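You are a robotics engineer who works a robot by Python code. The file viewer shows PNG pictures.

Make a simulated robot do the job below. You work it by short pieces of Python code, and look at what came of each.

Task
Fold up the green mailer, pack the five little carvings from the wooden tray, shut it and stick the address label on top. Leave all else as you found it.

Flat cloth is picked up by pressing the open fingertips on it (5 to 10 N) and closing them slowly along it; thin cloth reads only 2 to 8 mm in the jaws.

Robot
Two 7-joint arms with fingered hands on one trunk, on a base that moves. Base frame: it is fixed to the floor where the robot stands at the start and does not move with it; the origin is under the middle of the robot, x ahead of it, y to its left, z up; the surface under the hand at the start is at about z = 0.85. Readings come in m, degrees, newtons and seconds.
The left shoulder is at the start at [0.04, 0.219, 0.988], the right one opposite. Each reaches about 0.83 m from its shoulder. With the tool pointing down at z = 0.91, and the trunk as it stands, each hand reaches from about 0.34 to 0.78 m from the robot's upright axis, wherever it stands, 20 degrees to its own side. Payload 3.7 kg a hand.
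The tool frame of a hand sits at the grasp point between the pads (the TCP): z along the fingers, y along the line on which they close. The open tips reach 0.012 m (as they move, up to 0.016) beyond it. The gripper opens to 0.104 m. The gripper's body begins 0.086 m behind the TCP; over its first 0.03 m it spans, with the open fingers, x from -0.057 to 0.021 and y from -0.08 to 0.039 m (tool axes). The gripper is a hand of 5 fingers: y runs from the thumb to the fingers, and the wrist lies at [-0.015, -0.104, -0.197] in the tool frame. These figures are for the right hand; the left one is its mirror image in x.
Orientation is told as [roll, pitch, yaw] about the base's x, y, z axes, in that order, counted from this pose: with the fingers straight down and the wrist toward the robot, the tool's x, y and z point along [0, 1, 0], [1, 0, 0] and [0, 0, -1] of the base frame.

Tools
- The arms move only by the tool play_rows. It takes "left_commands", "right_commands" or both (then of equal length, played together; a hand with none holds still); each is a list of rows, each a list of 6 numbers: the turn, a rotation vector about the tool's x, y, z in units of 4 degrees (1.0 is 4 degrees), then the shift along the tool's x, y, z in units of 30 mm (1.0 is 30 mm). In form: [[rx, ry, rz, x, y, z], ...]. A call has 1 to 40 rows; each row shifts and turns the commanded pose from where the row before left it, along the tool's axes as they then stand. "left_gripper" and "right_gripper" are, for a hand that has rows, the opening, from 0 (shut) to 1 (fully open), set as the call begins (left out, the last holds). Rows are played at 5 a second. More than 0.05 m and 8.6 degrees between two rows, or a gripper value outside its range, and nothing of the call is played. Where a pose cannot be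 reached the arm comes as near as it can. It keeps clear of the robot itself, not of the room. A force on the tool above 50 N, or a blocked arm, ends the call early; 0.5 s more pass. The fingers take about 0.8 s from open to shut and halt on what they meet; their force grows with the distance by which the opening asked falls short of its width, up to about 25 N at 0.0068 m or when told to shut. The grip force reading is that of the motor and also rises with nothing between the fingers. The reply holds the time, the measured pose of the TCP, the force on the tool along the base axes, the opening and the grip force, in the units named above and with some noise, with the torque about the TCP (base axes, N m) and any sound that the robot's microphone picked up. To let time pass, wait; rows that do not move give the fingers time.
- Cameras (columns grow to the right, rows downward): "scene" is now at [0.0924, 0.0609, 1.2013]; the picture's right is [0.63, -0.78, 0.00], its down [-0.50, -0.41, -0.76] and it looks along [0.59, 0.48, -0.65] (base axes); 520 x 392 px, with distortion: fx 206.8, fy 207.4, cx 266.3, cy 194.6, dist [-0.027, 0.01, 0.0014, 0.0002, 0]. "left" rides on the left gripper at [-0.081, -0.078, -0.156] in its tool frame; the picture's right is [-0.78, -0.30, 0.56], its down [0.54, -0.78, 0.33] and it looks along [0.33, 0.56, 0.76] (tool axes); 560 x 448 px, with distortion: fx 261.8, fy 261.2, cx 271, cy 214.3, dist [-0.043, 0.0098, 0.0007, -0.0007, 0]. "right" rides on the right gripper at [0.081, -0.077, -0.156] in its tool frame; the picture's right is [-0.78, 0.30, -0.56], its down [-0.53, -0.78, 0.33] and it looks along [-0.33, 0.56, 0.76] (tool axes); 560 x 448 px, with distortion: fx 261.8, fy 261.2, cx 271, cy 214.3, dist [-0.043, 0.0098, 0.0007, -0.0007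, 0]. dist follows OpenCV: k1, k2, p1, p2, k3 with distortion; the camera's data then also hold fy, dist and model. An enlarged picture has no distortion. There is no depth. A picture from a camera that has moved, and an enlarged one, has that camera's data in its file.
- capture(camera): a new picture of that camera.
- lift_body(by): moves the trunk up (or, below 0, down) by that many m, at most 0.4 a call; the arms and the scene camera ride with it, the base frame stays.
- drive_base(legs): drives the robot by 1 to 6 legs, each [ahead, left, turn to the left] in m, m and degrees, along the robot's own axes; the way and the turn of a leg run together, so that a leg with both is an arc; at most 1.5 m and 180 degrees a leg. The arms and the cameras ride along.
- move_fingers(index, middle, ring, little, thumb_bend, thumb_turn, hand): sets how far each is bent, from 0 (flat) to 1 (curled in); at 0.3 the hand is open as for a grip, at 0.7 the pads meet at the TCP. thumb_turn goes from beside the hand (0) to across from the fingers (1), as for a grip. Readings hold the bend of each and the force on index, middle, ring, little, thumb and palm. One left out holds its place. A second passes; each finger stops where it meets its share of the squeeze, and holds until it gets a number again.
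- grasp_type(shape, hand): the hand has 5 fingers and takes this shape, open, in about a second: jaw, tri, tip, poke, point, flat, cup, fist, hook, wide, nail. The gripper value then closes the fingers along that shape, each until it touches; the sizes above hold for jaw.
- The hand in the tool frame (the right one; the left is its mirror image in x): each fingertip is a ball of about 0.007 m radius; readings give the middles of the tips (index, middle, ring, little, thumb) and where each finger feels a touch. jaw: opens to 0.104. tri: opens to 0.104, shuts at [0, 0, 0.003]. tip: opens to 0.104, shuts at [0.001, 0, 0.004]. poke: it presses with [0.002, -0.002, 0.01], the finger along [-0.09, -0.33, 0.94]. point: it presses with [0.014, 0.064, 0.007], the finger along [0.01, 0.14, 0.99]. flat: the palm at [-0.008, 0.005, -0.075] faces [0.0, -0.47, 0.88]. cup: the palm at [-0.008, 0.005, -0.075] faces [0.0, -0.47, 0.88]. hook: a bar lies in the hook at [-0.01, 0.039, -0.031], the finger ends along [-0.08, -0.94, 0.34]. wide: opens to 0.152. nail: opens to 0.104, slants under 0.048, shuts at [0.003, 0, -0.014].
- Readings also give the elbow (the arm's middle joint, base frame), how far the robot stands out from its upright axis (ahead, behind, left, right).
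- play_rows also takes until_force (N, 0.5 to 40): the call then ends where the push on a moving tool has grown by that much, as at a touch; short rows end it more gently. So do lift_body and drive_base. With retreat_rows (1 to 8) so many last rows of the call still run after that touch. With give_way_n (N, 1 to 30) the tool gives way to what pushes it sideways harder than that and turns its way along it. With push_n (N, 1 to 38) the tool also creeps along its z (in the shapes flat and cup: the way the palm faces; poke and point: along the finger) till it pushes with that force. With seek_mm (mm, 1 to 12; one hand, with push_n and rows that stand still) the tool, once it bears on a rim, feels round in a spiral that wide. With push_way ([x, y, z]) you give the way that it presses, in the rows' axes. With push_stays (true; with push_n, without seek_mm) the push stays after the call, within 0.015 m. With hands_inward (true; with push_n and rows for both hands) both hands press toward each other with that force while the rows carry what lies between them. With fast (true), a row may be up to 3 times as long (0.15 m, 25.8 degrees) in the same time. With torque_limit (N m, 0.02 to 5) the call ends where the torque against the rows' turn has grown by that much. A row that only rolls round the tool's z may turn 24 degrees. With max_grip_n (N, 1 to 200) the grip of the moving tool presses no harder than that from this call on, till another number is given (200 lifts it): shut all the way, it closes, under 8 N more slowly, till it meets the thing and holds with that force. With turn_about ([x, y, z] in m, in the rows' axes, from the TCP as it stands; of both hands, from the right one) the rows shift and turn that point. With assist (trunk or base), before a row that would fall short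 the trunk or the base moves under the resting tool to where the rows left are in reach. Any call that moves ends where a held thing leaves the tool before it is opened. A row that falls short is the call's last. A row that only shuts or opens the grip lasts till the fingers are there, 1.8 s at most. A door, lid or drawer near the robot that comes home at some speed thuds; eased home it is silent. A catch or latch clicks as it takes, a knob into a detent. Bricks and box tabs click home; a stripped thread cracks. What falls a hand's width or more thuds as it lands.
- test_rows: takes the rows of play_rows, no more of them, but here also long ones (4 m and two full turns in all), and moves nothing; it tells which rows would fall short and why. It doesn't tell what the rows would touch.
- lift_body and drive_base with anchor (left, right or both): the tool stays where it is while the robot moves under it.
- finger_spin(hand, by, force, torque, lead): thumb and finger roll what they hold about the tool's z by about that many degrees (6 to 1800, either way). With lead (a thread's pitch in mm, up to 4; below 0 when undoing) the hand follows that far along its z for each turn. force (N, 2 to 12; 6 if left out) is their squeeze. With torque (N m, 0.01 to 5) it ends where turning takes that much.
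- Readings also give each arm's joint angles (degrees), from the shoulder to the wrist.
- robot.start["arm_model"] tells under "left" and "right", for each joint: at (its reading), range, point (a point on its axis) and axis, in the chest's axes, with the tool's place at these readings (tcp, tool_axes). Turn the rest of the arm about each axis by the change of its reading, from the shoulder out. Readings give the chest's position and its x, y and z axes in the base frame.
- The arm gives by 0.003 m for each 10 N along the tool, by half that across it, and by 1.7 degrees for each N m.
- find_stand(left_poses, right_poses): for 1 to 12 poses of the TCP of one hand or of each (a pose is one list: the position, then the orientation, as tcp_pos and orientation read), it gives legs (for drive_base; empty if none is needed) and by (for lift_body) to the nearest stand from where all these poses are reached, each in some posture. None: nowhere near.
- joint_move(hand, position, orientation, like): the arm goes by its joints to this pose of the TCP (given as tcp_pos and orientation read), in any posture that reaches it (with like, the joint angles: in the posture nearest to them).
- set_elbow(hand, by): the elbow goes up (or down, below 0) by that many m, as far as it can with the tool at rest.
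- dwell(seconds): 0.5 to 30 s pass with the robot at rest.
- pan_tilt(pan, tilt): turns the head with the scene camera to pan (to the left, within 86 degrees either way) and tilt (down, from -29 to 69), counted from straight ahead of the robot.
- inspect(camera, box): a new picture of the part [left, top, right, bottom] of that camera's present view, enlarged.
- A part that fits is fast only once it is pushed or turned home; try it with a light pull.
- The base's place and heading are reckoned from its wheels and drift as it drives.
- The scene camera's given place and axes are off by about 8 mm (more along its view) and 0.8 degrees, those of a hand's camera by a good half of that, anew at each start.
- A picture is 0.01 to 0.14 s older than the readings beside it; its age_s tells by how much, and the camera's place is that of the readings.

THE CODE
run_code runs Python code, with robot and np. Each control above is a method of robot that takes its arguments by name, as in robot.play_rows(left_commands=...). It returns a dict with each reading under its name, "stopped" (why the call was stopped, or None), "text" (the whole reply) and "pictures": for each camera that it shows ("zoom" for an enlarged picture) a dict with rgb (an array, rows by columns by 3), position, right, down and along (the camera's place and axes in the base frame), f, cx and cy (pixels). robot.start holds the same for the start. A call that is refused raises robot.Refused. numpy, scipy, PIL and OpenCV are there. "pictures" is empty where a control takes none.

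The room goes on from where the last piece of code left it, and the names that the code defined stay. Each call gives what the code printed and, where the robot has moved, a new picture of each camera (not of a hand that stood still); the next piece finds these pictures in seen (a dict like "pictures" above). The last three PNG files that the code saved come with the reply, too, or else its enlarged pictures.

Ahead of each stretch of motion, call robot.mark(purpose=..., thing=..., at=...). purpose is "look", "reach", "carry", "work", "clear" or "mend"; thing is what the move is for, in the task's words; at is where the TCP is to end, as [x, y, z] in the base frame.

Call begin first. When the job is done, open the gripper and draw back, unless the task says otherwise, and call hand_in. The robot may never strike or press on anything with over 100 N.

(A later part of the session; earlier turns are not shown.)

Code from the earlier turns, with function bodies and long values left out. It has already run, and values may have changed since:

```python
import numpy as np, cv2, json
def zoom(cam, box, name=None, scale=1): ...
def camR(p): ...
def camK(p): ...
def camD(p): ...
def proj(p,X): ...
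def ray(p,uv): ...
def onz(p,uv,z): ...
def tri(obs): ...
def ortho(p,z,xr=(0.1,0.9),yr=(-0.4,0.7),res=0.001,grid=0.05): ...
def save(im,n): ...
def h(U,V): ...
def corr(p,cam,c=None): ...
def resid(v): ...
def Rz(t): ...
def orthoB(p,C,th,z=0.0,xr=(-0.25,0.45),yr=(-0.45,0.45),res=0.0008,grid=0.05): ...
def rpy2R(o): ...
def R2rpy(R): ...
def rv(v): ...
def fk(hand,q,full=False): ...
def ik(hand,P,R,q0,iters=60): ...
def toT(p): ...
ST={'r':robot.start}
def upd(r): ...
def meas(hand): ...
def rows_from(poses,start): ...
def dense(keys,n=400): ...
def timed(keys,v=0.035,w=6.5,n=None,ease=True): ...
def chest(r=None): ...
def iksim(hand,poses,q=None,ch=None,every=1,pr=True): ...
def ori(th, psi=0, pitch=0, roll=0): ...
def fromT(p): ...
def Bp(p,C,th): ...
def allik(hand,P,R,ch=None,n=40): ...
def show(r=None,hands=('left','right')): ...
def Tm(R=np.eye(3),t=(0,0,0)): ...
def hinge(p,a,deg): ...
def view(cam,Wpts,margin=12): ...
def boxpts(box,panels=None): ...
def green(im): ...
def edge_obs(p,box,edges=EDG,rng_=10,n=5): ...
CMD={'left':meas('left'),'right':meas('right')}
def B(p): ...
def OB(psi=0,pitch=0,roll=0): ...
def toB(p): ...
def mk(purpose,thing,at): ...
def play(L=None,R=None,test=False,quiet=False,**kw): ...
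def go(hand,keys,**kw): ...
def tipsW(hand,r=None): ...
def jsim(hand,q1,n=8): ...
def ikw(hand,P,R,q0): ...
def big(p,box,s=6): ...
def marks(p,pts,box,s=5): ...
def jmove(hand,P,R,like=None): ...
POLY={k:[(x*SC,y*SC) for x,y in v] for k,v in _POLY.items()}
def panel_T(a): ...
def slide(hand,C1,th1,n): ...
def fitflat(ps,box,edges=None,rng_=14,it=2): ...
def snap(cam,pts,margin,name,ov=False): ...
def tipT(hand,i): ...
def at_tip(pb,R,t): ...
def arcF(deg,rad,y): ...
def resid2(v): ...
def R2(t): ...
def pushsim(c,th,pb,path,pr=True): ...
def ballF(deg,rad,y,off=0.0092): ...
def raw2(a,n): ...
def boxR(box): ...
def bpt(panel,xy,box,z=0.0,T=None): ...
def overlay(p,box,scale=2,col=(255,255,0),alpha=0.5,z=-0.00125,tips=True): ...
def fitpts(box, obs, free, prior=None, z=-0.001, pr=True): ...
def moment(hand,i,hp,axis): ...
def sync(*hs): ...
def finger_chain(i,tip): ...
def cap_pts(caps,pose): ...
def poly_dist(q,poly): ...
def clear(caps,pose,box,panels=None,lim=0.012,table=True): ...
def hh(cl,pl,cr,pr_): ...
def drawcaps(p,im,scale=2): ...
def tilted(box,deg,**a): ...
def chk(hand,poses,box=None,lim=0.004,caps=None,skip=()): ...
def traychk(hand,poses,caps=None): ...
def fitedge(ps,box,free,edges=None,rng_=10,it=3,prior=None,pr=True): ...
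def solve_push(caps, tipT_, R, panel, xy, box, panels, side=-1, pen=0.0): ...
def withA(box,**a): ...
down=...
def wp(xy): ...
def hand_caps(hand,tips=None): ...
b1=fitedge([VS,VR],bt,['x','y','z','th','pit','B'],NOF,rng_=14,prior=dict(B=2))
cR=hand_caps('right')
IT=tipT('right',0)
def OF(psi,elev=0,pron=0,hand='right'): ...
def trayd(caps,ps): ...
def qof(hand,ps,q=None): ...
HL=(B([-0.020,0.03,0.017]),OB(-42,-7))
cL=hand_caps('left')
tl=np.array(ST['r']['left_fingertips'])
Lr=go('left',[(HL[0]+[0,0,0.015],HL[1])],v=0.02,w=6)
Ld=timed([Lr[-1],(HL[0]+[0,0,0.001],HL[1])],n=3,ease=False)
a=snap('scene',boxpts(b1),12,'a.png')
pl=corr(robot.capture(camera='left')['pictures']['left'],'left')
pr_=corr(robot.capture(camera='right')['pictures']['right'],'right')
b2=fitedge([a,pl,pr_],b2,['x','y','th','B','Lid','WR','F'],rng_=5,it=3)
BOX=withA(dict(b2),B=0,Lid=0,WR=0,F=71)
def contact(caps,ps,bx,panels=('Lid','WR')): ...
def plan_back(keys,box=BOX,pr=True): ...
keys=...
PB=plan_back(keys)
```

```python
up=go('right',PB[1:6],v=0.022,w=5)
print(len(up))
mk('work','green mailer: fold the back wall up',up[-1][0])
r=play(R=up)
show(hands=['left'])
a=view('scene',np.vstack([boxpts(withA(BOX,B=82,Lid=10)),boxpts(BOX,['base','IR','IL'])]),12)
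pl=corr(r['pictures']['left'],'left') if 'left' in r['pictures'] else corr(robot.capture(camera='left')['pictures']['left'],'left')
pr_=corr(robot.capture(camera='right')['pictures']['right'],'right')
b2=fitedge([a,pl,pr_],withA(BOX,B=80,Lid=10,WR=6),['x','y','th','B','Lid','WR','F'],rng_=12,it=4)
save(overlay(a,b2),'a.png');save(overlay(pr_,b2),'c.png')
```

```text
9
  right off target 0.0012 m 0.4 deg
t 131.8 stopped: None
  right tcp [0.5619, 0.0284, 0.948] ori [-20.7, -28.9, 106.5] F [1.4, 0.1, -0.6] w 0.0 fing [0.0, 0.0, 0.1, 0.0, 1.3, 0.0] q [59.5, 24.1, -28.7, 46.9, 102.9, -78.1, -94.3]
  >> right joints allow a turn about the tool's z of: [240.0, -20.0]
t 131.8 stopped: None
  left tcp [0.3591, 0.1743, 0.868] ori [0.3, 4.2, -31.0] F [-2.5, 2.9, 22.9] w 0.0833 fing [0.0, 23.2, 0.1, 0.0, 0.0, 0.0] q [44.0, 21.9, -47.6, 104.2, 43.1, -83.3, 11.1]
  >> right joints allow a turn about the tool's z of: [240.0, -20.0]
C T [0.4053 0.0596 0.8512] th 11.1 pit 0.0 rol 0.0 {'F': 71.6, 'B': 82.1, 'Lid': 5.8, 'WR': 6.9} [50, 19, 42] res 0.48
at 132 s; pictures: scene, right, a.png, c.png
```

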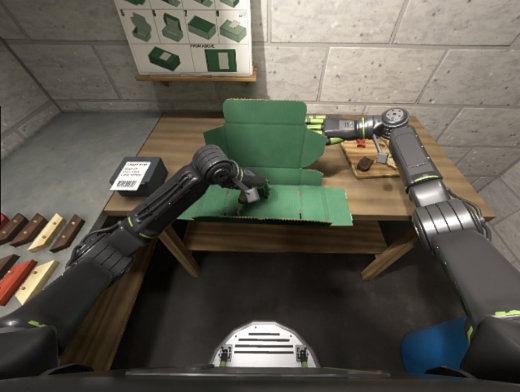

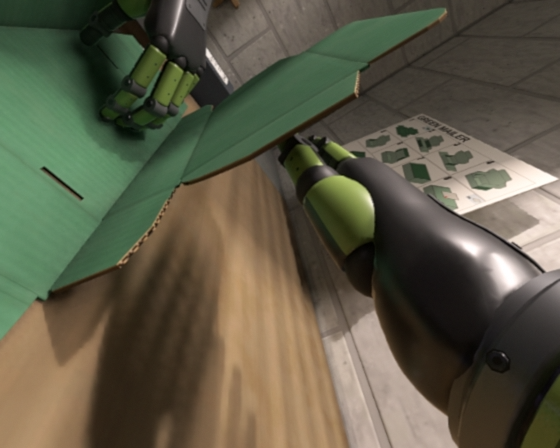

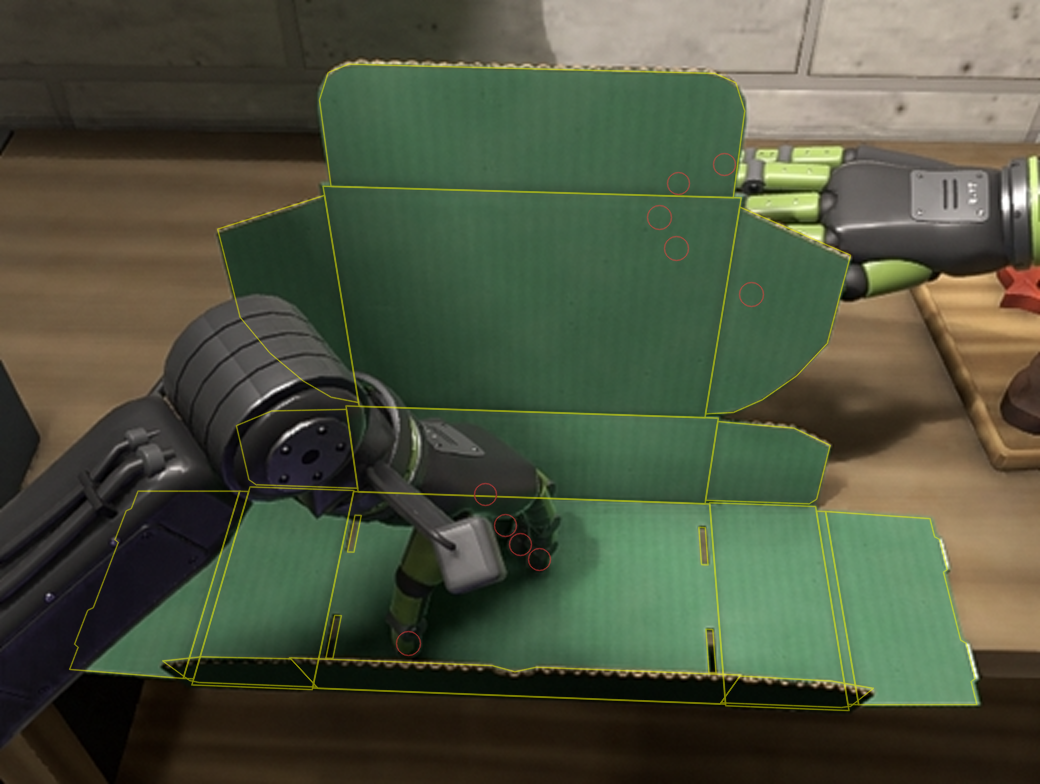

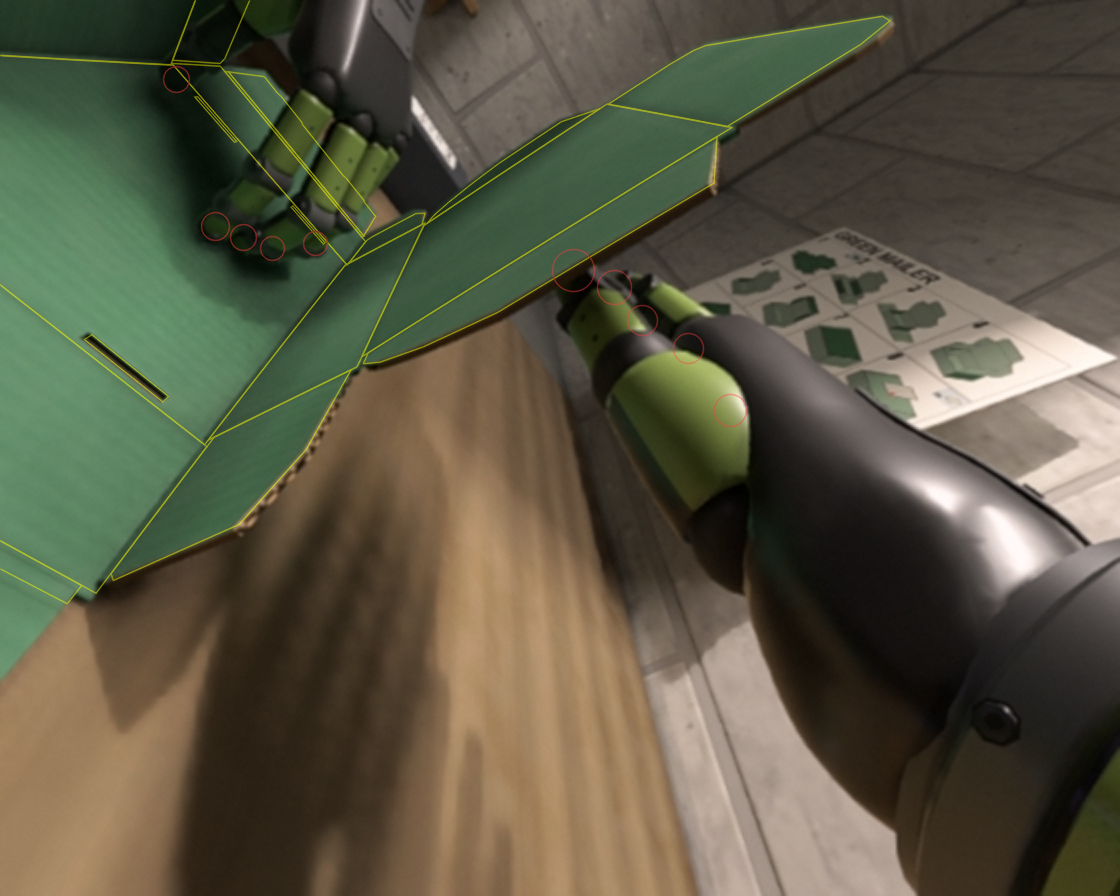

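```python
r=upd(robot.dwell(seconds=1));print(r['right_force'],r['right_finger forces'])
r=upd(robot.dwell(seconds=7));print(r['right_force'],r['right_finger forces'])
r=upd(robot.dwell(seconds=1));print(r['right_force'],r['right_finger forces'])
a=view('scene',np.vstack([boxpts(withA(BOX,B=82,Lid=10)),boxpts(BOX,['base','IR','IL'])]),12)
pl=corr(robot.capture(camera='left')['pictures']['left'],'left')
pr_=corr(robot.capture(camera='right')['pictures']['right'],'right')
b3=fitedge([a,pl,pr_],b2,['x','y','th','B','Lid','WR','F'],rng_=6,it=3)
```

```text
[1.3, -0.4, 0.0] [0.1, 0.0, 0.0, 0.0, 1.5, 0.0]
[1.0, -0.4, -0.4] [0.1, 0.0, 0.1, 0.0, 1.1, 0.0]
[0.6, 0.8, 0.0] [0.1, 0.1, 0.0, 0.0, 1.0, 0.0]
C T [0.4036 0.0596 0.8512] th 11.3 pit 0.0 rol 0.0 {'F': 73.1, 'B': 81.7, 'Lid': 3.9, 'WR': 11.1} [46, 22, 42] res 0.66
at 141 s; pictures: scene, 335_zoom.png
```

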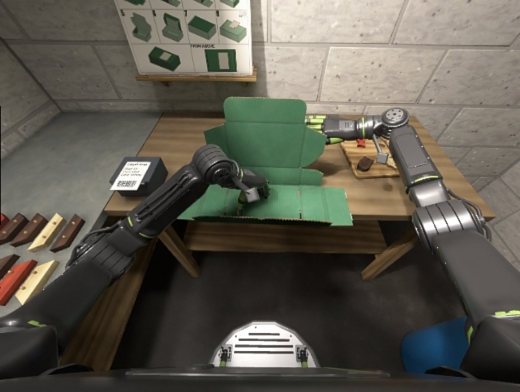

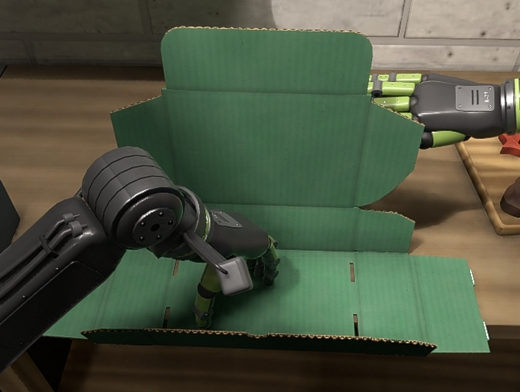

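```python
save(overlay(pr_,b3),'b.png');a_old=a;pr_old=pr_
ff=[]
for i in range(3):
    r=upd(robot.dwell(seconds=4));print(r['time'],r['right_force'],r['right_finger forces'],r['left_force'],r['left_tcp_pos'],r['right_tcp_pos'],r['right_fingertips'][4])
a=view('scene',np.vstack([boxpts(withA(BOX,B=82,Lid=10)),boxpts(BOX,['base','IR','IL'])]),12)
pl=corr(robot.capture(camera='left')['pictures']['left'],'left')
pr_=corr(robot.capture(camera='right')['pictures']['right'],'right')
b4=fitedge([a,pl,pr_],b3,['x','y','th','B','Lid','WR','F'],rng_=6,it=3)
save(overlay(pr_,b4),'c.png');save(overlay(a,b4),'a.png')
```

```text
144.8 [1.2, 0.9, 0.9] [0.1, 0.0, 0.0, 0.0, 1.3, 0.1] [-4.1, 1.7, 20.2] [0.3585, 0.1749, 0.8686] [0.5609, 0.0285, 0.9487] [0.0338, 0.0591, -0.0474]
148.8 [1.2, -0.1, 0.1] [0.0, 0.0, 0.1, 0.0, 1.1, 0.0] [-4.6, 2.4, 21.7] [0.3585, 0.1747, 0.869] [0.5609, 0.0282, 0.9486] [0.0334, 0.059, -0.0469]
152.8 [1.4, -0.5, -1.5] [0.0, 0.0, 0.0, 0.0, 1.3, 0.0] [-5.3, 3.4, 21.7] [0.3585, 0.1747, 0.8688] [0.561, 0.0282, 0.9483] [0.0351, 0.0581, -0.0464]
C T [0.4037 0.0596 0.8512] th 11.2 pit 0.0 rol 0.0 {'F': 73.0, 'B': 81.6, 'Lid': 4.0, 'WR': 10.6} [48, 23, 36] res 0.64
at 153 s; pictures: scene, b.png, c.png, a.png
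```

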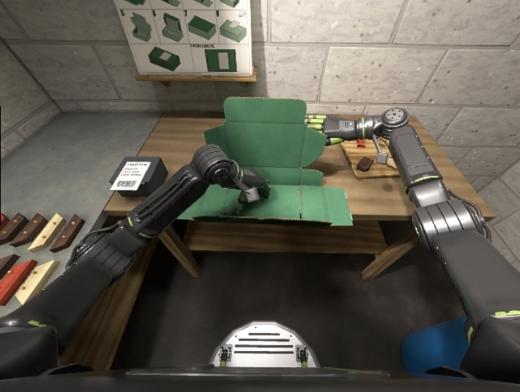

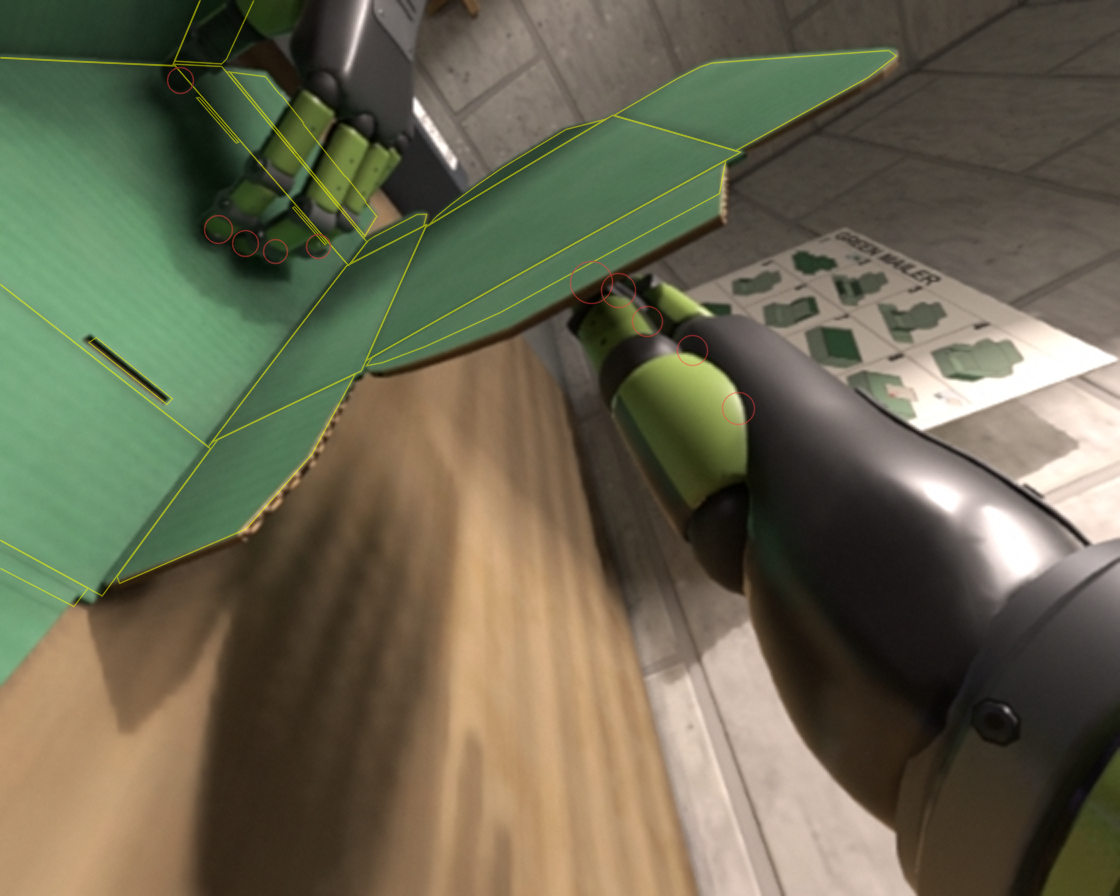

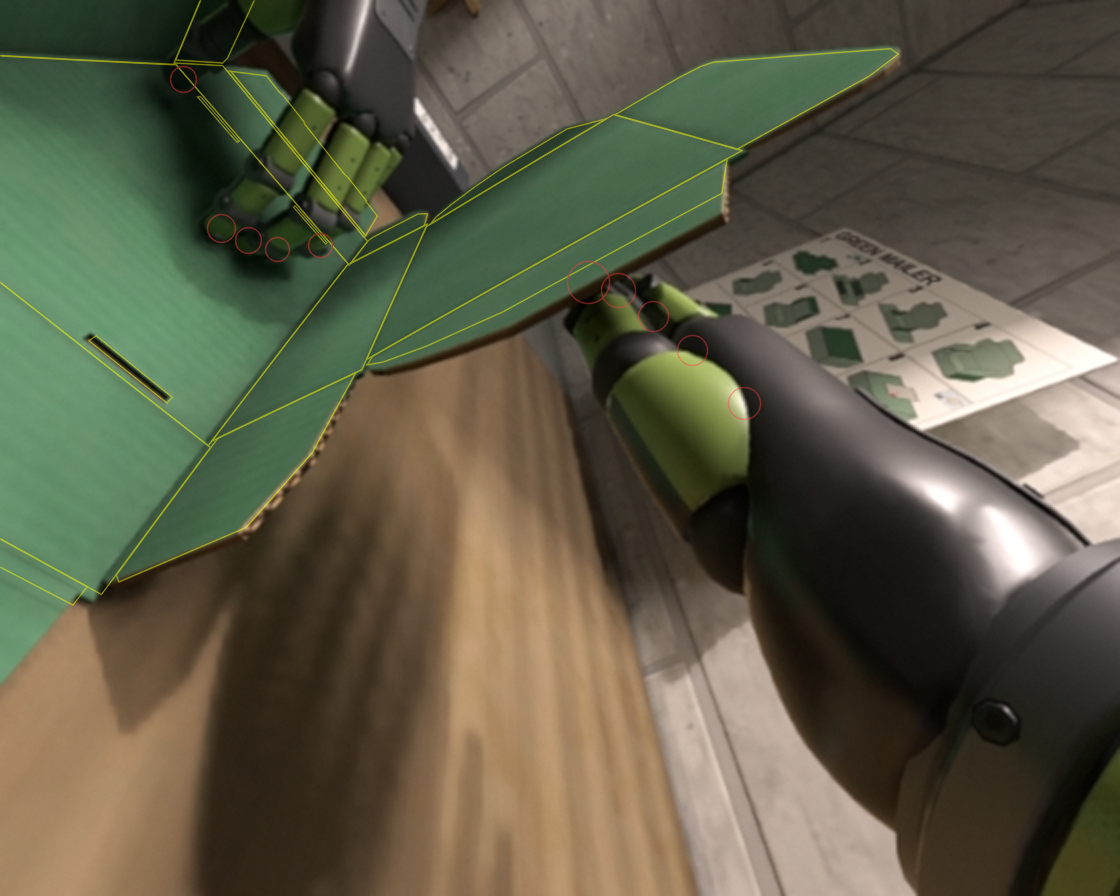

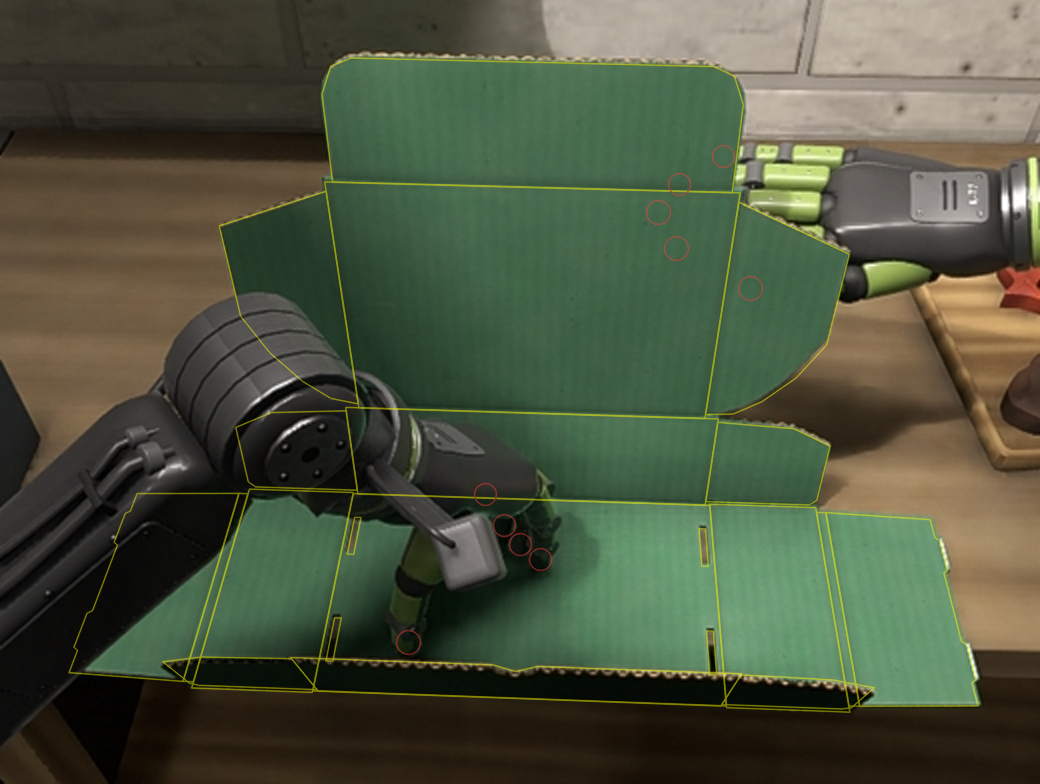

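```python
BOX=withA(dict(b4),B=0,Lid=0,WR=0,F=72)
sync('left','right')
cL=hand_caps('left');tl=np.array(ST['r']['left_fingertips'])
tl0=np.array([[-0.0056,0.0492,0.0041],[0.0109,0.0496,0.004],[0.0266,0.0512,0.0004],[0.0437,0.0502,-0.0154],[-0.0002,-0.051,0.0016]])
cL=hand_caps('left',tl0)
for psi,pit,rol,c in((-20,1,-8,(0.008,0.232)),(-25,1,-10,(0.006,0.234))):
    R_=OB(psi,pit,rol);ps=(B([c[0],c[1],0.0105]),R_)
    print(np.round(toB(tl0@R_.T+ps[0]),3).tolist())
    for b_ in(60,90,110,125,137): print(b_,[x for x in clear(cL,ps,withA(BOX,B=b_,Lid=5),lim=0.03,table=False) if x[0] not in('IL','TL','SL')])
    print(qof('left',ps))
    W,rad,nm=cap_pts(cL,ps);Wt=toT(W);d=np.linalg.norm(np.maximum(0,np.c_[0.40-Wt[:,0],0.385-Wt[:,1],Wt[:,2]-0.935]),axis=1)-rad;print('dispenser',d.min(),nm[d.argmin()])
# stage 2 keys for the right hand
cR=hand_caps('right');cF=[c for c in cR if not c[0].startswith(('thumb','thenar'))]
keys=[(42,67,5,18,(0.232,-0.104),0,2),(58,75,5,20,(0.24,-0.094),2,4),(75,83,3,18,(0.25,-0.075),4,3),(92,90,0,12,(0.255,-0.05),6,2),(108,94,-4,6,(0.255,-0.035),7,2),(122,96,-8,0,(0.252,-0.03),6,2),(135,98,-10,-5,(0.25,-0.03),6,2)]
PB2=plan_back(keys)
```

```text
[[0.052, 0.209, 0.008], [0.058, 0.225, 0.006], [0.065, 0.239, 0.007], [0.071, 0.258, 0.021], [-0.04, 0.249, 0.008]]
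60 [('BL', 'index3', 27.3)]
90 [('BL', 'index2', 21.1)]
110 [('BL', 'index2', 15.5)]
125 [('BL', 'index2', 14.4)]
137 [('BL', 'index3', 15.0)]
(array([ 31.4963,  49.1553, -31.0096, 103.2992,  58.7081, -65.1693,  11.7039]), np.float64(5.99803783545717e-06))
dispenser 0.031116367762575904 palm
[[0.048, 0.208, 0.008], [0.055, 0.222, 0.006], [0.064, 0.236, 0.006], [0.071, 0.254, 0.019], [-0.04, 0.255, 0.008]]
60 [('BL', 'index3', 29.5)]
90 [('BL', 'index2', 22.5)]
110 [('BL', 'index2', 15.4)]
125 [('BL', 'index2', 12.8)]
137 [('BL', 'index3', 13.5)]
(array([ 31.9521,  49.4607, -30.2721, 100.197 ,  65.9766, -64.8062,   3.3814]), np.float64(5.6739747687182375e-06))
dispenser 0.026439246925708225 palm
42 idx [ 0.218 -0.106  0.075] ('WR', 'thumb2', array([ 0.187, -0.159])) [] [  59.   16.  -16.   24.   95.  -64. -108.] 0.0
58 idx [ 0.197 -0.096  0.119] ('WR', 'thumb2', array([ 0.209, -0.145])) [] [  63.   16.  -14.   26.   90.  -73. -107.] 0.0
75 idx [ 0.158 -0.076  0.16 ] ('WR', 'thumb2', array([ 0.236, -0.133])) [('Lid', 'thumb3', 3.7)] [ 62.  17. -16.  38.  90. -81. -97.] 0.0
92 idx [ 0.099 -0.051  0.182] ('WR', 'thumb2', array([ 0.258, -0.112])) [('Lid', 'thumb3', 0.9)] [ 59.  20. -23.  54.  94. -86. -82.] 0.0
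108 idx [ 0.038 -0.036  0.178] ('Lid', 'thumb3', array([ 0.269, -0.076])) [('WR', 'thumb2', 3.2)] [ 55.  26. -30.  70.  99. -86. -69.] 0.0
122 idx [-0.007 -0.031  0.156] ('Lid', 'thumb3', array([ 0.274, -0.072])) [('WR', 'thumb2', 7.5)] [ 53.  32. -36.  81. 102. -84. -60.] 0.0
135 idx [-0.045 -0.031  0.125] ('Lid', 'thumb3', array([ 0.276, -0.072])) [] [ 49.  35. -41.  87. 104. -82. -57.] 0.0
at 153 s; pictures: scene
```

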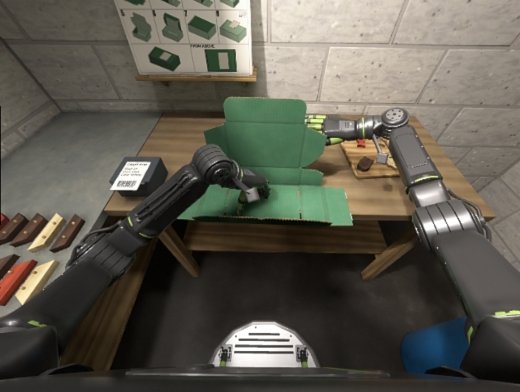

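```python
back=go('right',[PB[4],PB2[1],PB2[0]],v=0.03,w=6)
chk('right',back[-1:],withA(BOX,B=40),lim=0.006,caps=cR)
mk('work','green mailer: let the back wall ease back while the hold changes',back[-1][0])
r=play(R=back)
HF=(B([0.009,0.232,0.0105]),OB(-20,0.5,-7))
sync('left')
P0=meas('left')
Lm=go('left',[(P0[0]+[0,0,0.014],P0[1]),(B([-0.006,0.12,0.04]),OB(-31,-3,-3)),(HF[0]+[0,0,0.018],HF[1]),(HF[0]+[0,0,0.001],HF[1])],v=0.033,w=6)
chk('left',Lm[1:-1],withA(BOX,B=42),lim=0.005,caps=cL)
mk('reach','green mailer: hold the left flap down, out of the lid\'s way',HF[0])
r=play(L=Lm)
r=play(L=[CMD['left']]*3,push_n=26,push_way=down(HF[1]),push_stays=True)
print(np.round(toB(tipsW('left')),3))
a=view('scene',np.vstack([boxpts(withA(BOX,B=42)),boxpts(BOX,['base','IR','IL'])]),12)
pl=corr(robot.capture(camera='left')['pictures']['left'],'left')
pr_=corr(robot.capture(camera='right')['pictures']['right'],'right')
b2=fitedge([a,pl,pr_],withA(BOX,B=42,Lid=-1,WR=1),['x','y','th','B','Lid','WR','F'],rng_=12,it=4)
save(overlay(a,b2),'a.png');save(overlay(pr_,b2),'c.png')
```

```text
right near: {0: [('WR', 'thumb2', -5.2)]}
  right off target 0.0015 m 0.4 deg
t 154.5 stopped: None
  right tcp [0.6303, 0.0164, 0.8659] ori [-20.9, -31.2, 88.1] F [0.7, 1.1, -1.0] w 0.0 fing [0.2, 0.1, 0.1, 0.0, 0.1, 0.0] q [60.0, 17.2, -23.5, 24.5, 101.3, -62.9, -107.4]
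  >> right joints allow a turn about the tool's z of: [40.0, 0.0]
left near: clear
  left off target 0.0052 m 2.1 deg
t 156.7 stopped: None
  left tcp [0.3445, 0.3803, 0.8675] ori [-6.6, 1.6, -9.0] F [0.0, -0.3, 2.5] w 0.0838 fing [0.0, 2.8, 0.0, 0.0, 0.1, 0.0] q [31.4, 44.5, -26.0, 103.3, 55.4, -73.8, 9.7]
  >> left joints allow a turn about the tool's z of: [170.0, -160.0]
  left off target 0.0038 m 2.5 deg
t 157.8 stopped: None
  left tcp [0.3463, 0.3816, 0.8644] ori [-6.0, -0.8, -8.9] F [-3.6, -0.6, 19.3] w 0.0822 fing [0.0, 18.9, 0.1, 0.1, 0.7, 0.0] q [29.8, 44.6, -25.6, 103.3, 54.4, -70.7, 8.9]
  >> left joints allow a turn about the tool's z of: [170.0, -160.0]
[[ 0.057  0.211  0.011]
 [ 0.061  0.227  0.01 ]
 [ 0.069  0.242  0.011]
 [ 0.075  0.26   0.025]
 [-0.035  0.252  0.008]]
C T [0.4019 0.0607 0.8512] th 11.1 pit 0.0 rol 0.0 {'F': 72.4, 'B': 41.0, 'Lid': -1.6, 'WR': 4.9} [70, 28, 29] res 0.45
at 158 s; pictures: scene, right, left, a.png, c.png
```

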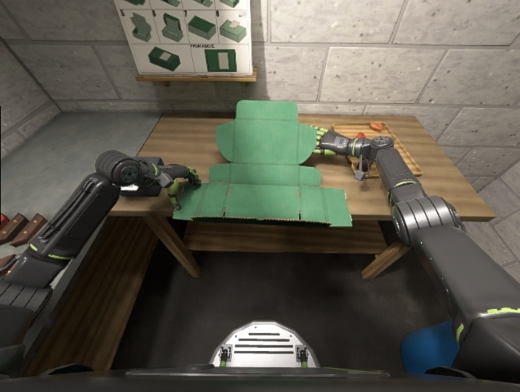

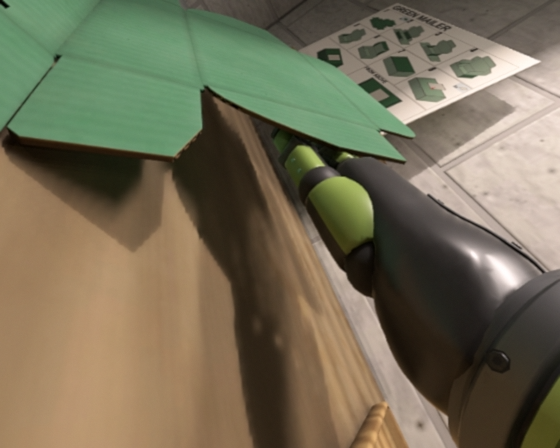

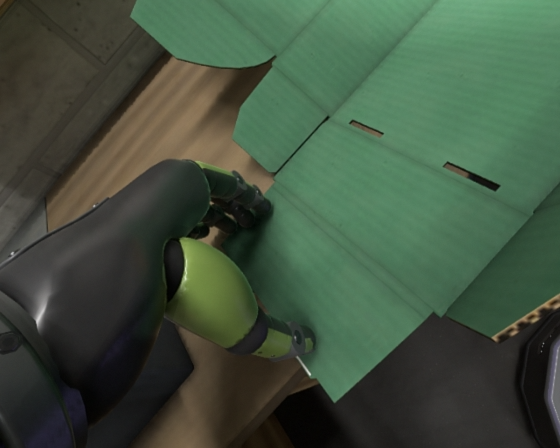

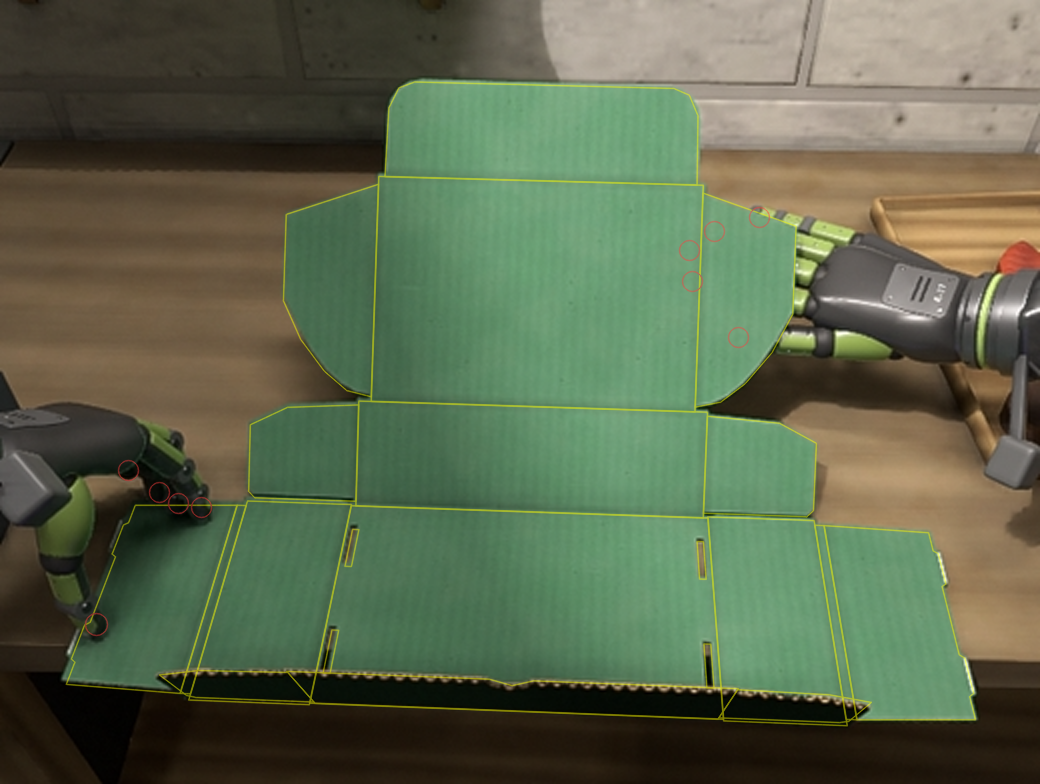

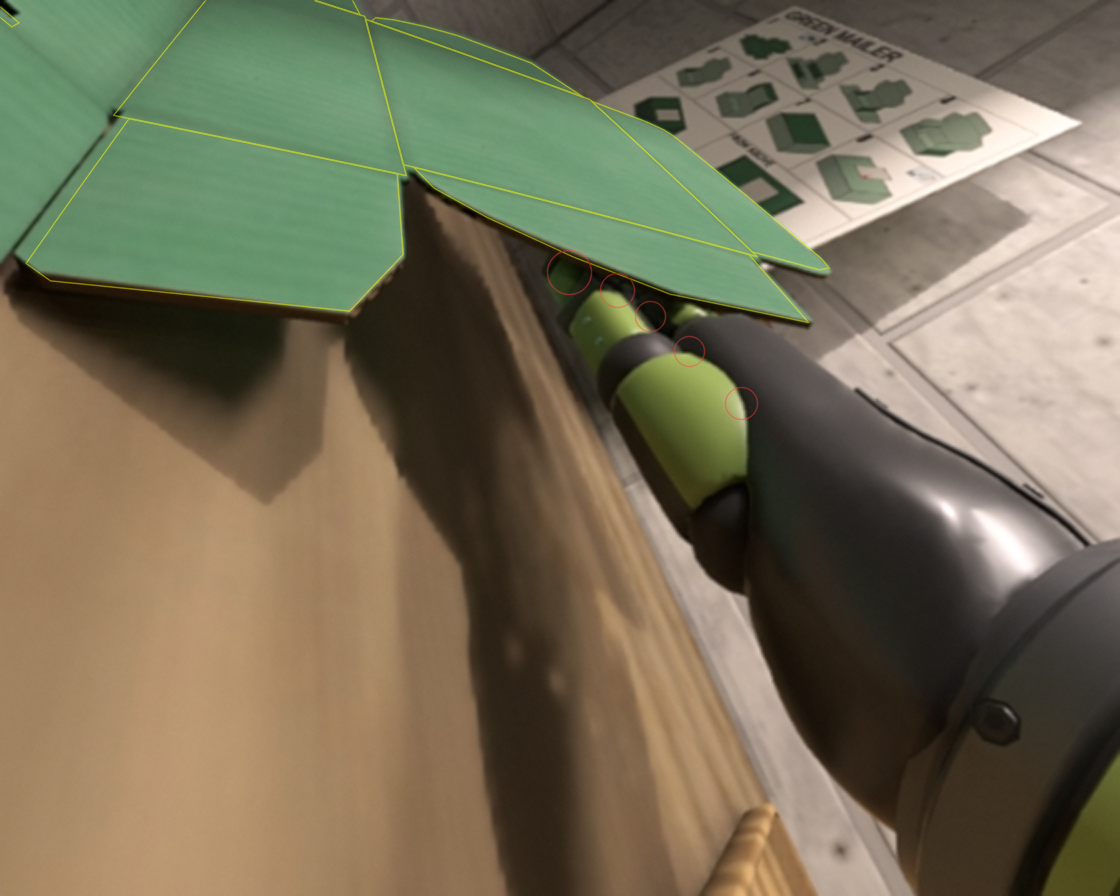

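```python
BOX=withA(dict(b2),B=0,Lid=0,WR=0,F=72)
sync('right')
keys=[(58,75,5,20,(0.24,-0.094),2,4),(75,83,3,18,(0.25,-0.075),4,3),(92,90,0,12,(0.255,-0.05),6,2),(108,94,-4,6,(0.255,-0.035),7,2),(122,96,-8,0,(0.252,-0.03),7,2),(138,98,-10,-5,(0.25,-0.03),8,2)]
PB2=plan_back(keys,BOX)
up=go('right',PB2,v=0.026,w=5);print(len(up))
mk('work','green mailer: over-fold the back wall',up[-1][0])
r=play(R=up)
show(hands=['left'])
a=view('scene',np.vstack([boxpts(withA(BOX,B=135,Lid=6)),boxpts(BOX,['base','IR','IL'])]),12)
pl=corr(robot.capture(camera='left')['pictures']['left'],'left')
pr_=corr(robot.capture(camera='right')['pictures']['right'],'right')
b2=fitedge([a,pl,pr_],withA(BOX,B=136,Lid=6,WR=3),['x','y','th','B','Lid','WR'],rng_=12,it=4)
save(overlay(a,b2),'a.png');save(overlay(pl,b2),'b.png');save(overlay(pr_,b2),'c.png')
```

```text
58 idx [ 0.196 -0.094  0.119] ('WR', 'thumb2', array([ 0.209, -0.145])) [] [  62.   17.  -18.   29.   95.  -71. -106.] 0.0
75 idx [ 0.158 -0.075  0.16 ] ('WR', 'thumb2', array([ 0.236, -0.132])) [('Lid', 'thumb3', 3.8)] [ 62.  18. -20.  39.  93. -79. -96.] 0.0
92 idx [ 0.098 -0.05   0.182] ('WR', 'thumb2', array([ 0.258, -0.112])) [('Lid', 'thumb3', 0.9)] [ 59.  21. -25.  55.  96. -84. -81.] 0.0
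108 idx [ 0.037 -0.035  0.178] ('Lid', 'thumb3', array([ 0.269, -0.076])) [('WR', 'thumb2', 3.1)] [ 55.  27. -31.  71. 100. -85. -68.] 0.0
122 idx [-0.01  -0.03   0.155] ('Lid', 'thumb3', array([ 0.275, -0.071])) [('WR', 'thumb2', 7.4)] [ 52.  32. -37.  82. 103. -83. -60.] 0.0
138 idx [-0.056 -0.03   0.114] ('Lid', 'thumb3', array([ 0.276, -0.071])) [] [ 46.  37. -41.  90. 104. -80. -56.] 0.0
15
  right off target 0.0022 m 0.2 deg
t 162.0 stopped: None
  right tcp [0.3632, 0.0358, 0.9161] ori [5.0, -17.9, 106.6] F [0.1, -0.5, 2.0] w 0.0961 fing [0.0, 0.0, 0.1, 0.0, 1.1, 0.0] q [45.4, 35.1, -37.7, 89.4, 102.1, -82.8, -56.0]
  >> right joints allow a turn about the tool's z of: [200.0, -130.0]
t 162.0 stopped: None
  left tcp [0.3463, 0.3815, 0.8647] ori [-5.7, -1.2, -9.0] F [-2.5, 1.1, 24.6] w 0.0851 fing [0.1, 21.8, 0.1, 0.0, 2.8, 0.0] q [29.6, 44.7, -25.5, 103.6, 54.1, -70.3, 8.9]
  >> right joints allow a turn about the tool's z of: [200.0, -130.0]
C T [0.3913 0.0658 0.8512] th 7.6 pit 0.0 rol 0.0 {'F': 72.0, 'B': 132.1, 'Lid': 10.9, 'WR': 8.3} [40, 13, 41] res 1.06
at 162 s; pictures: scene, right, left, a.png, b.png, c.png
```

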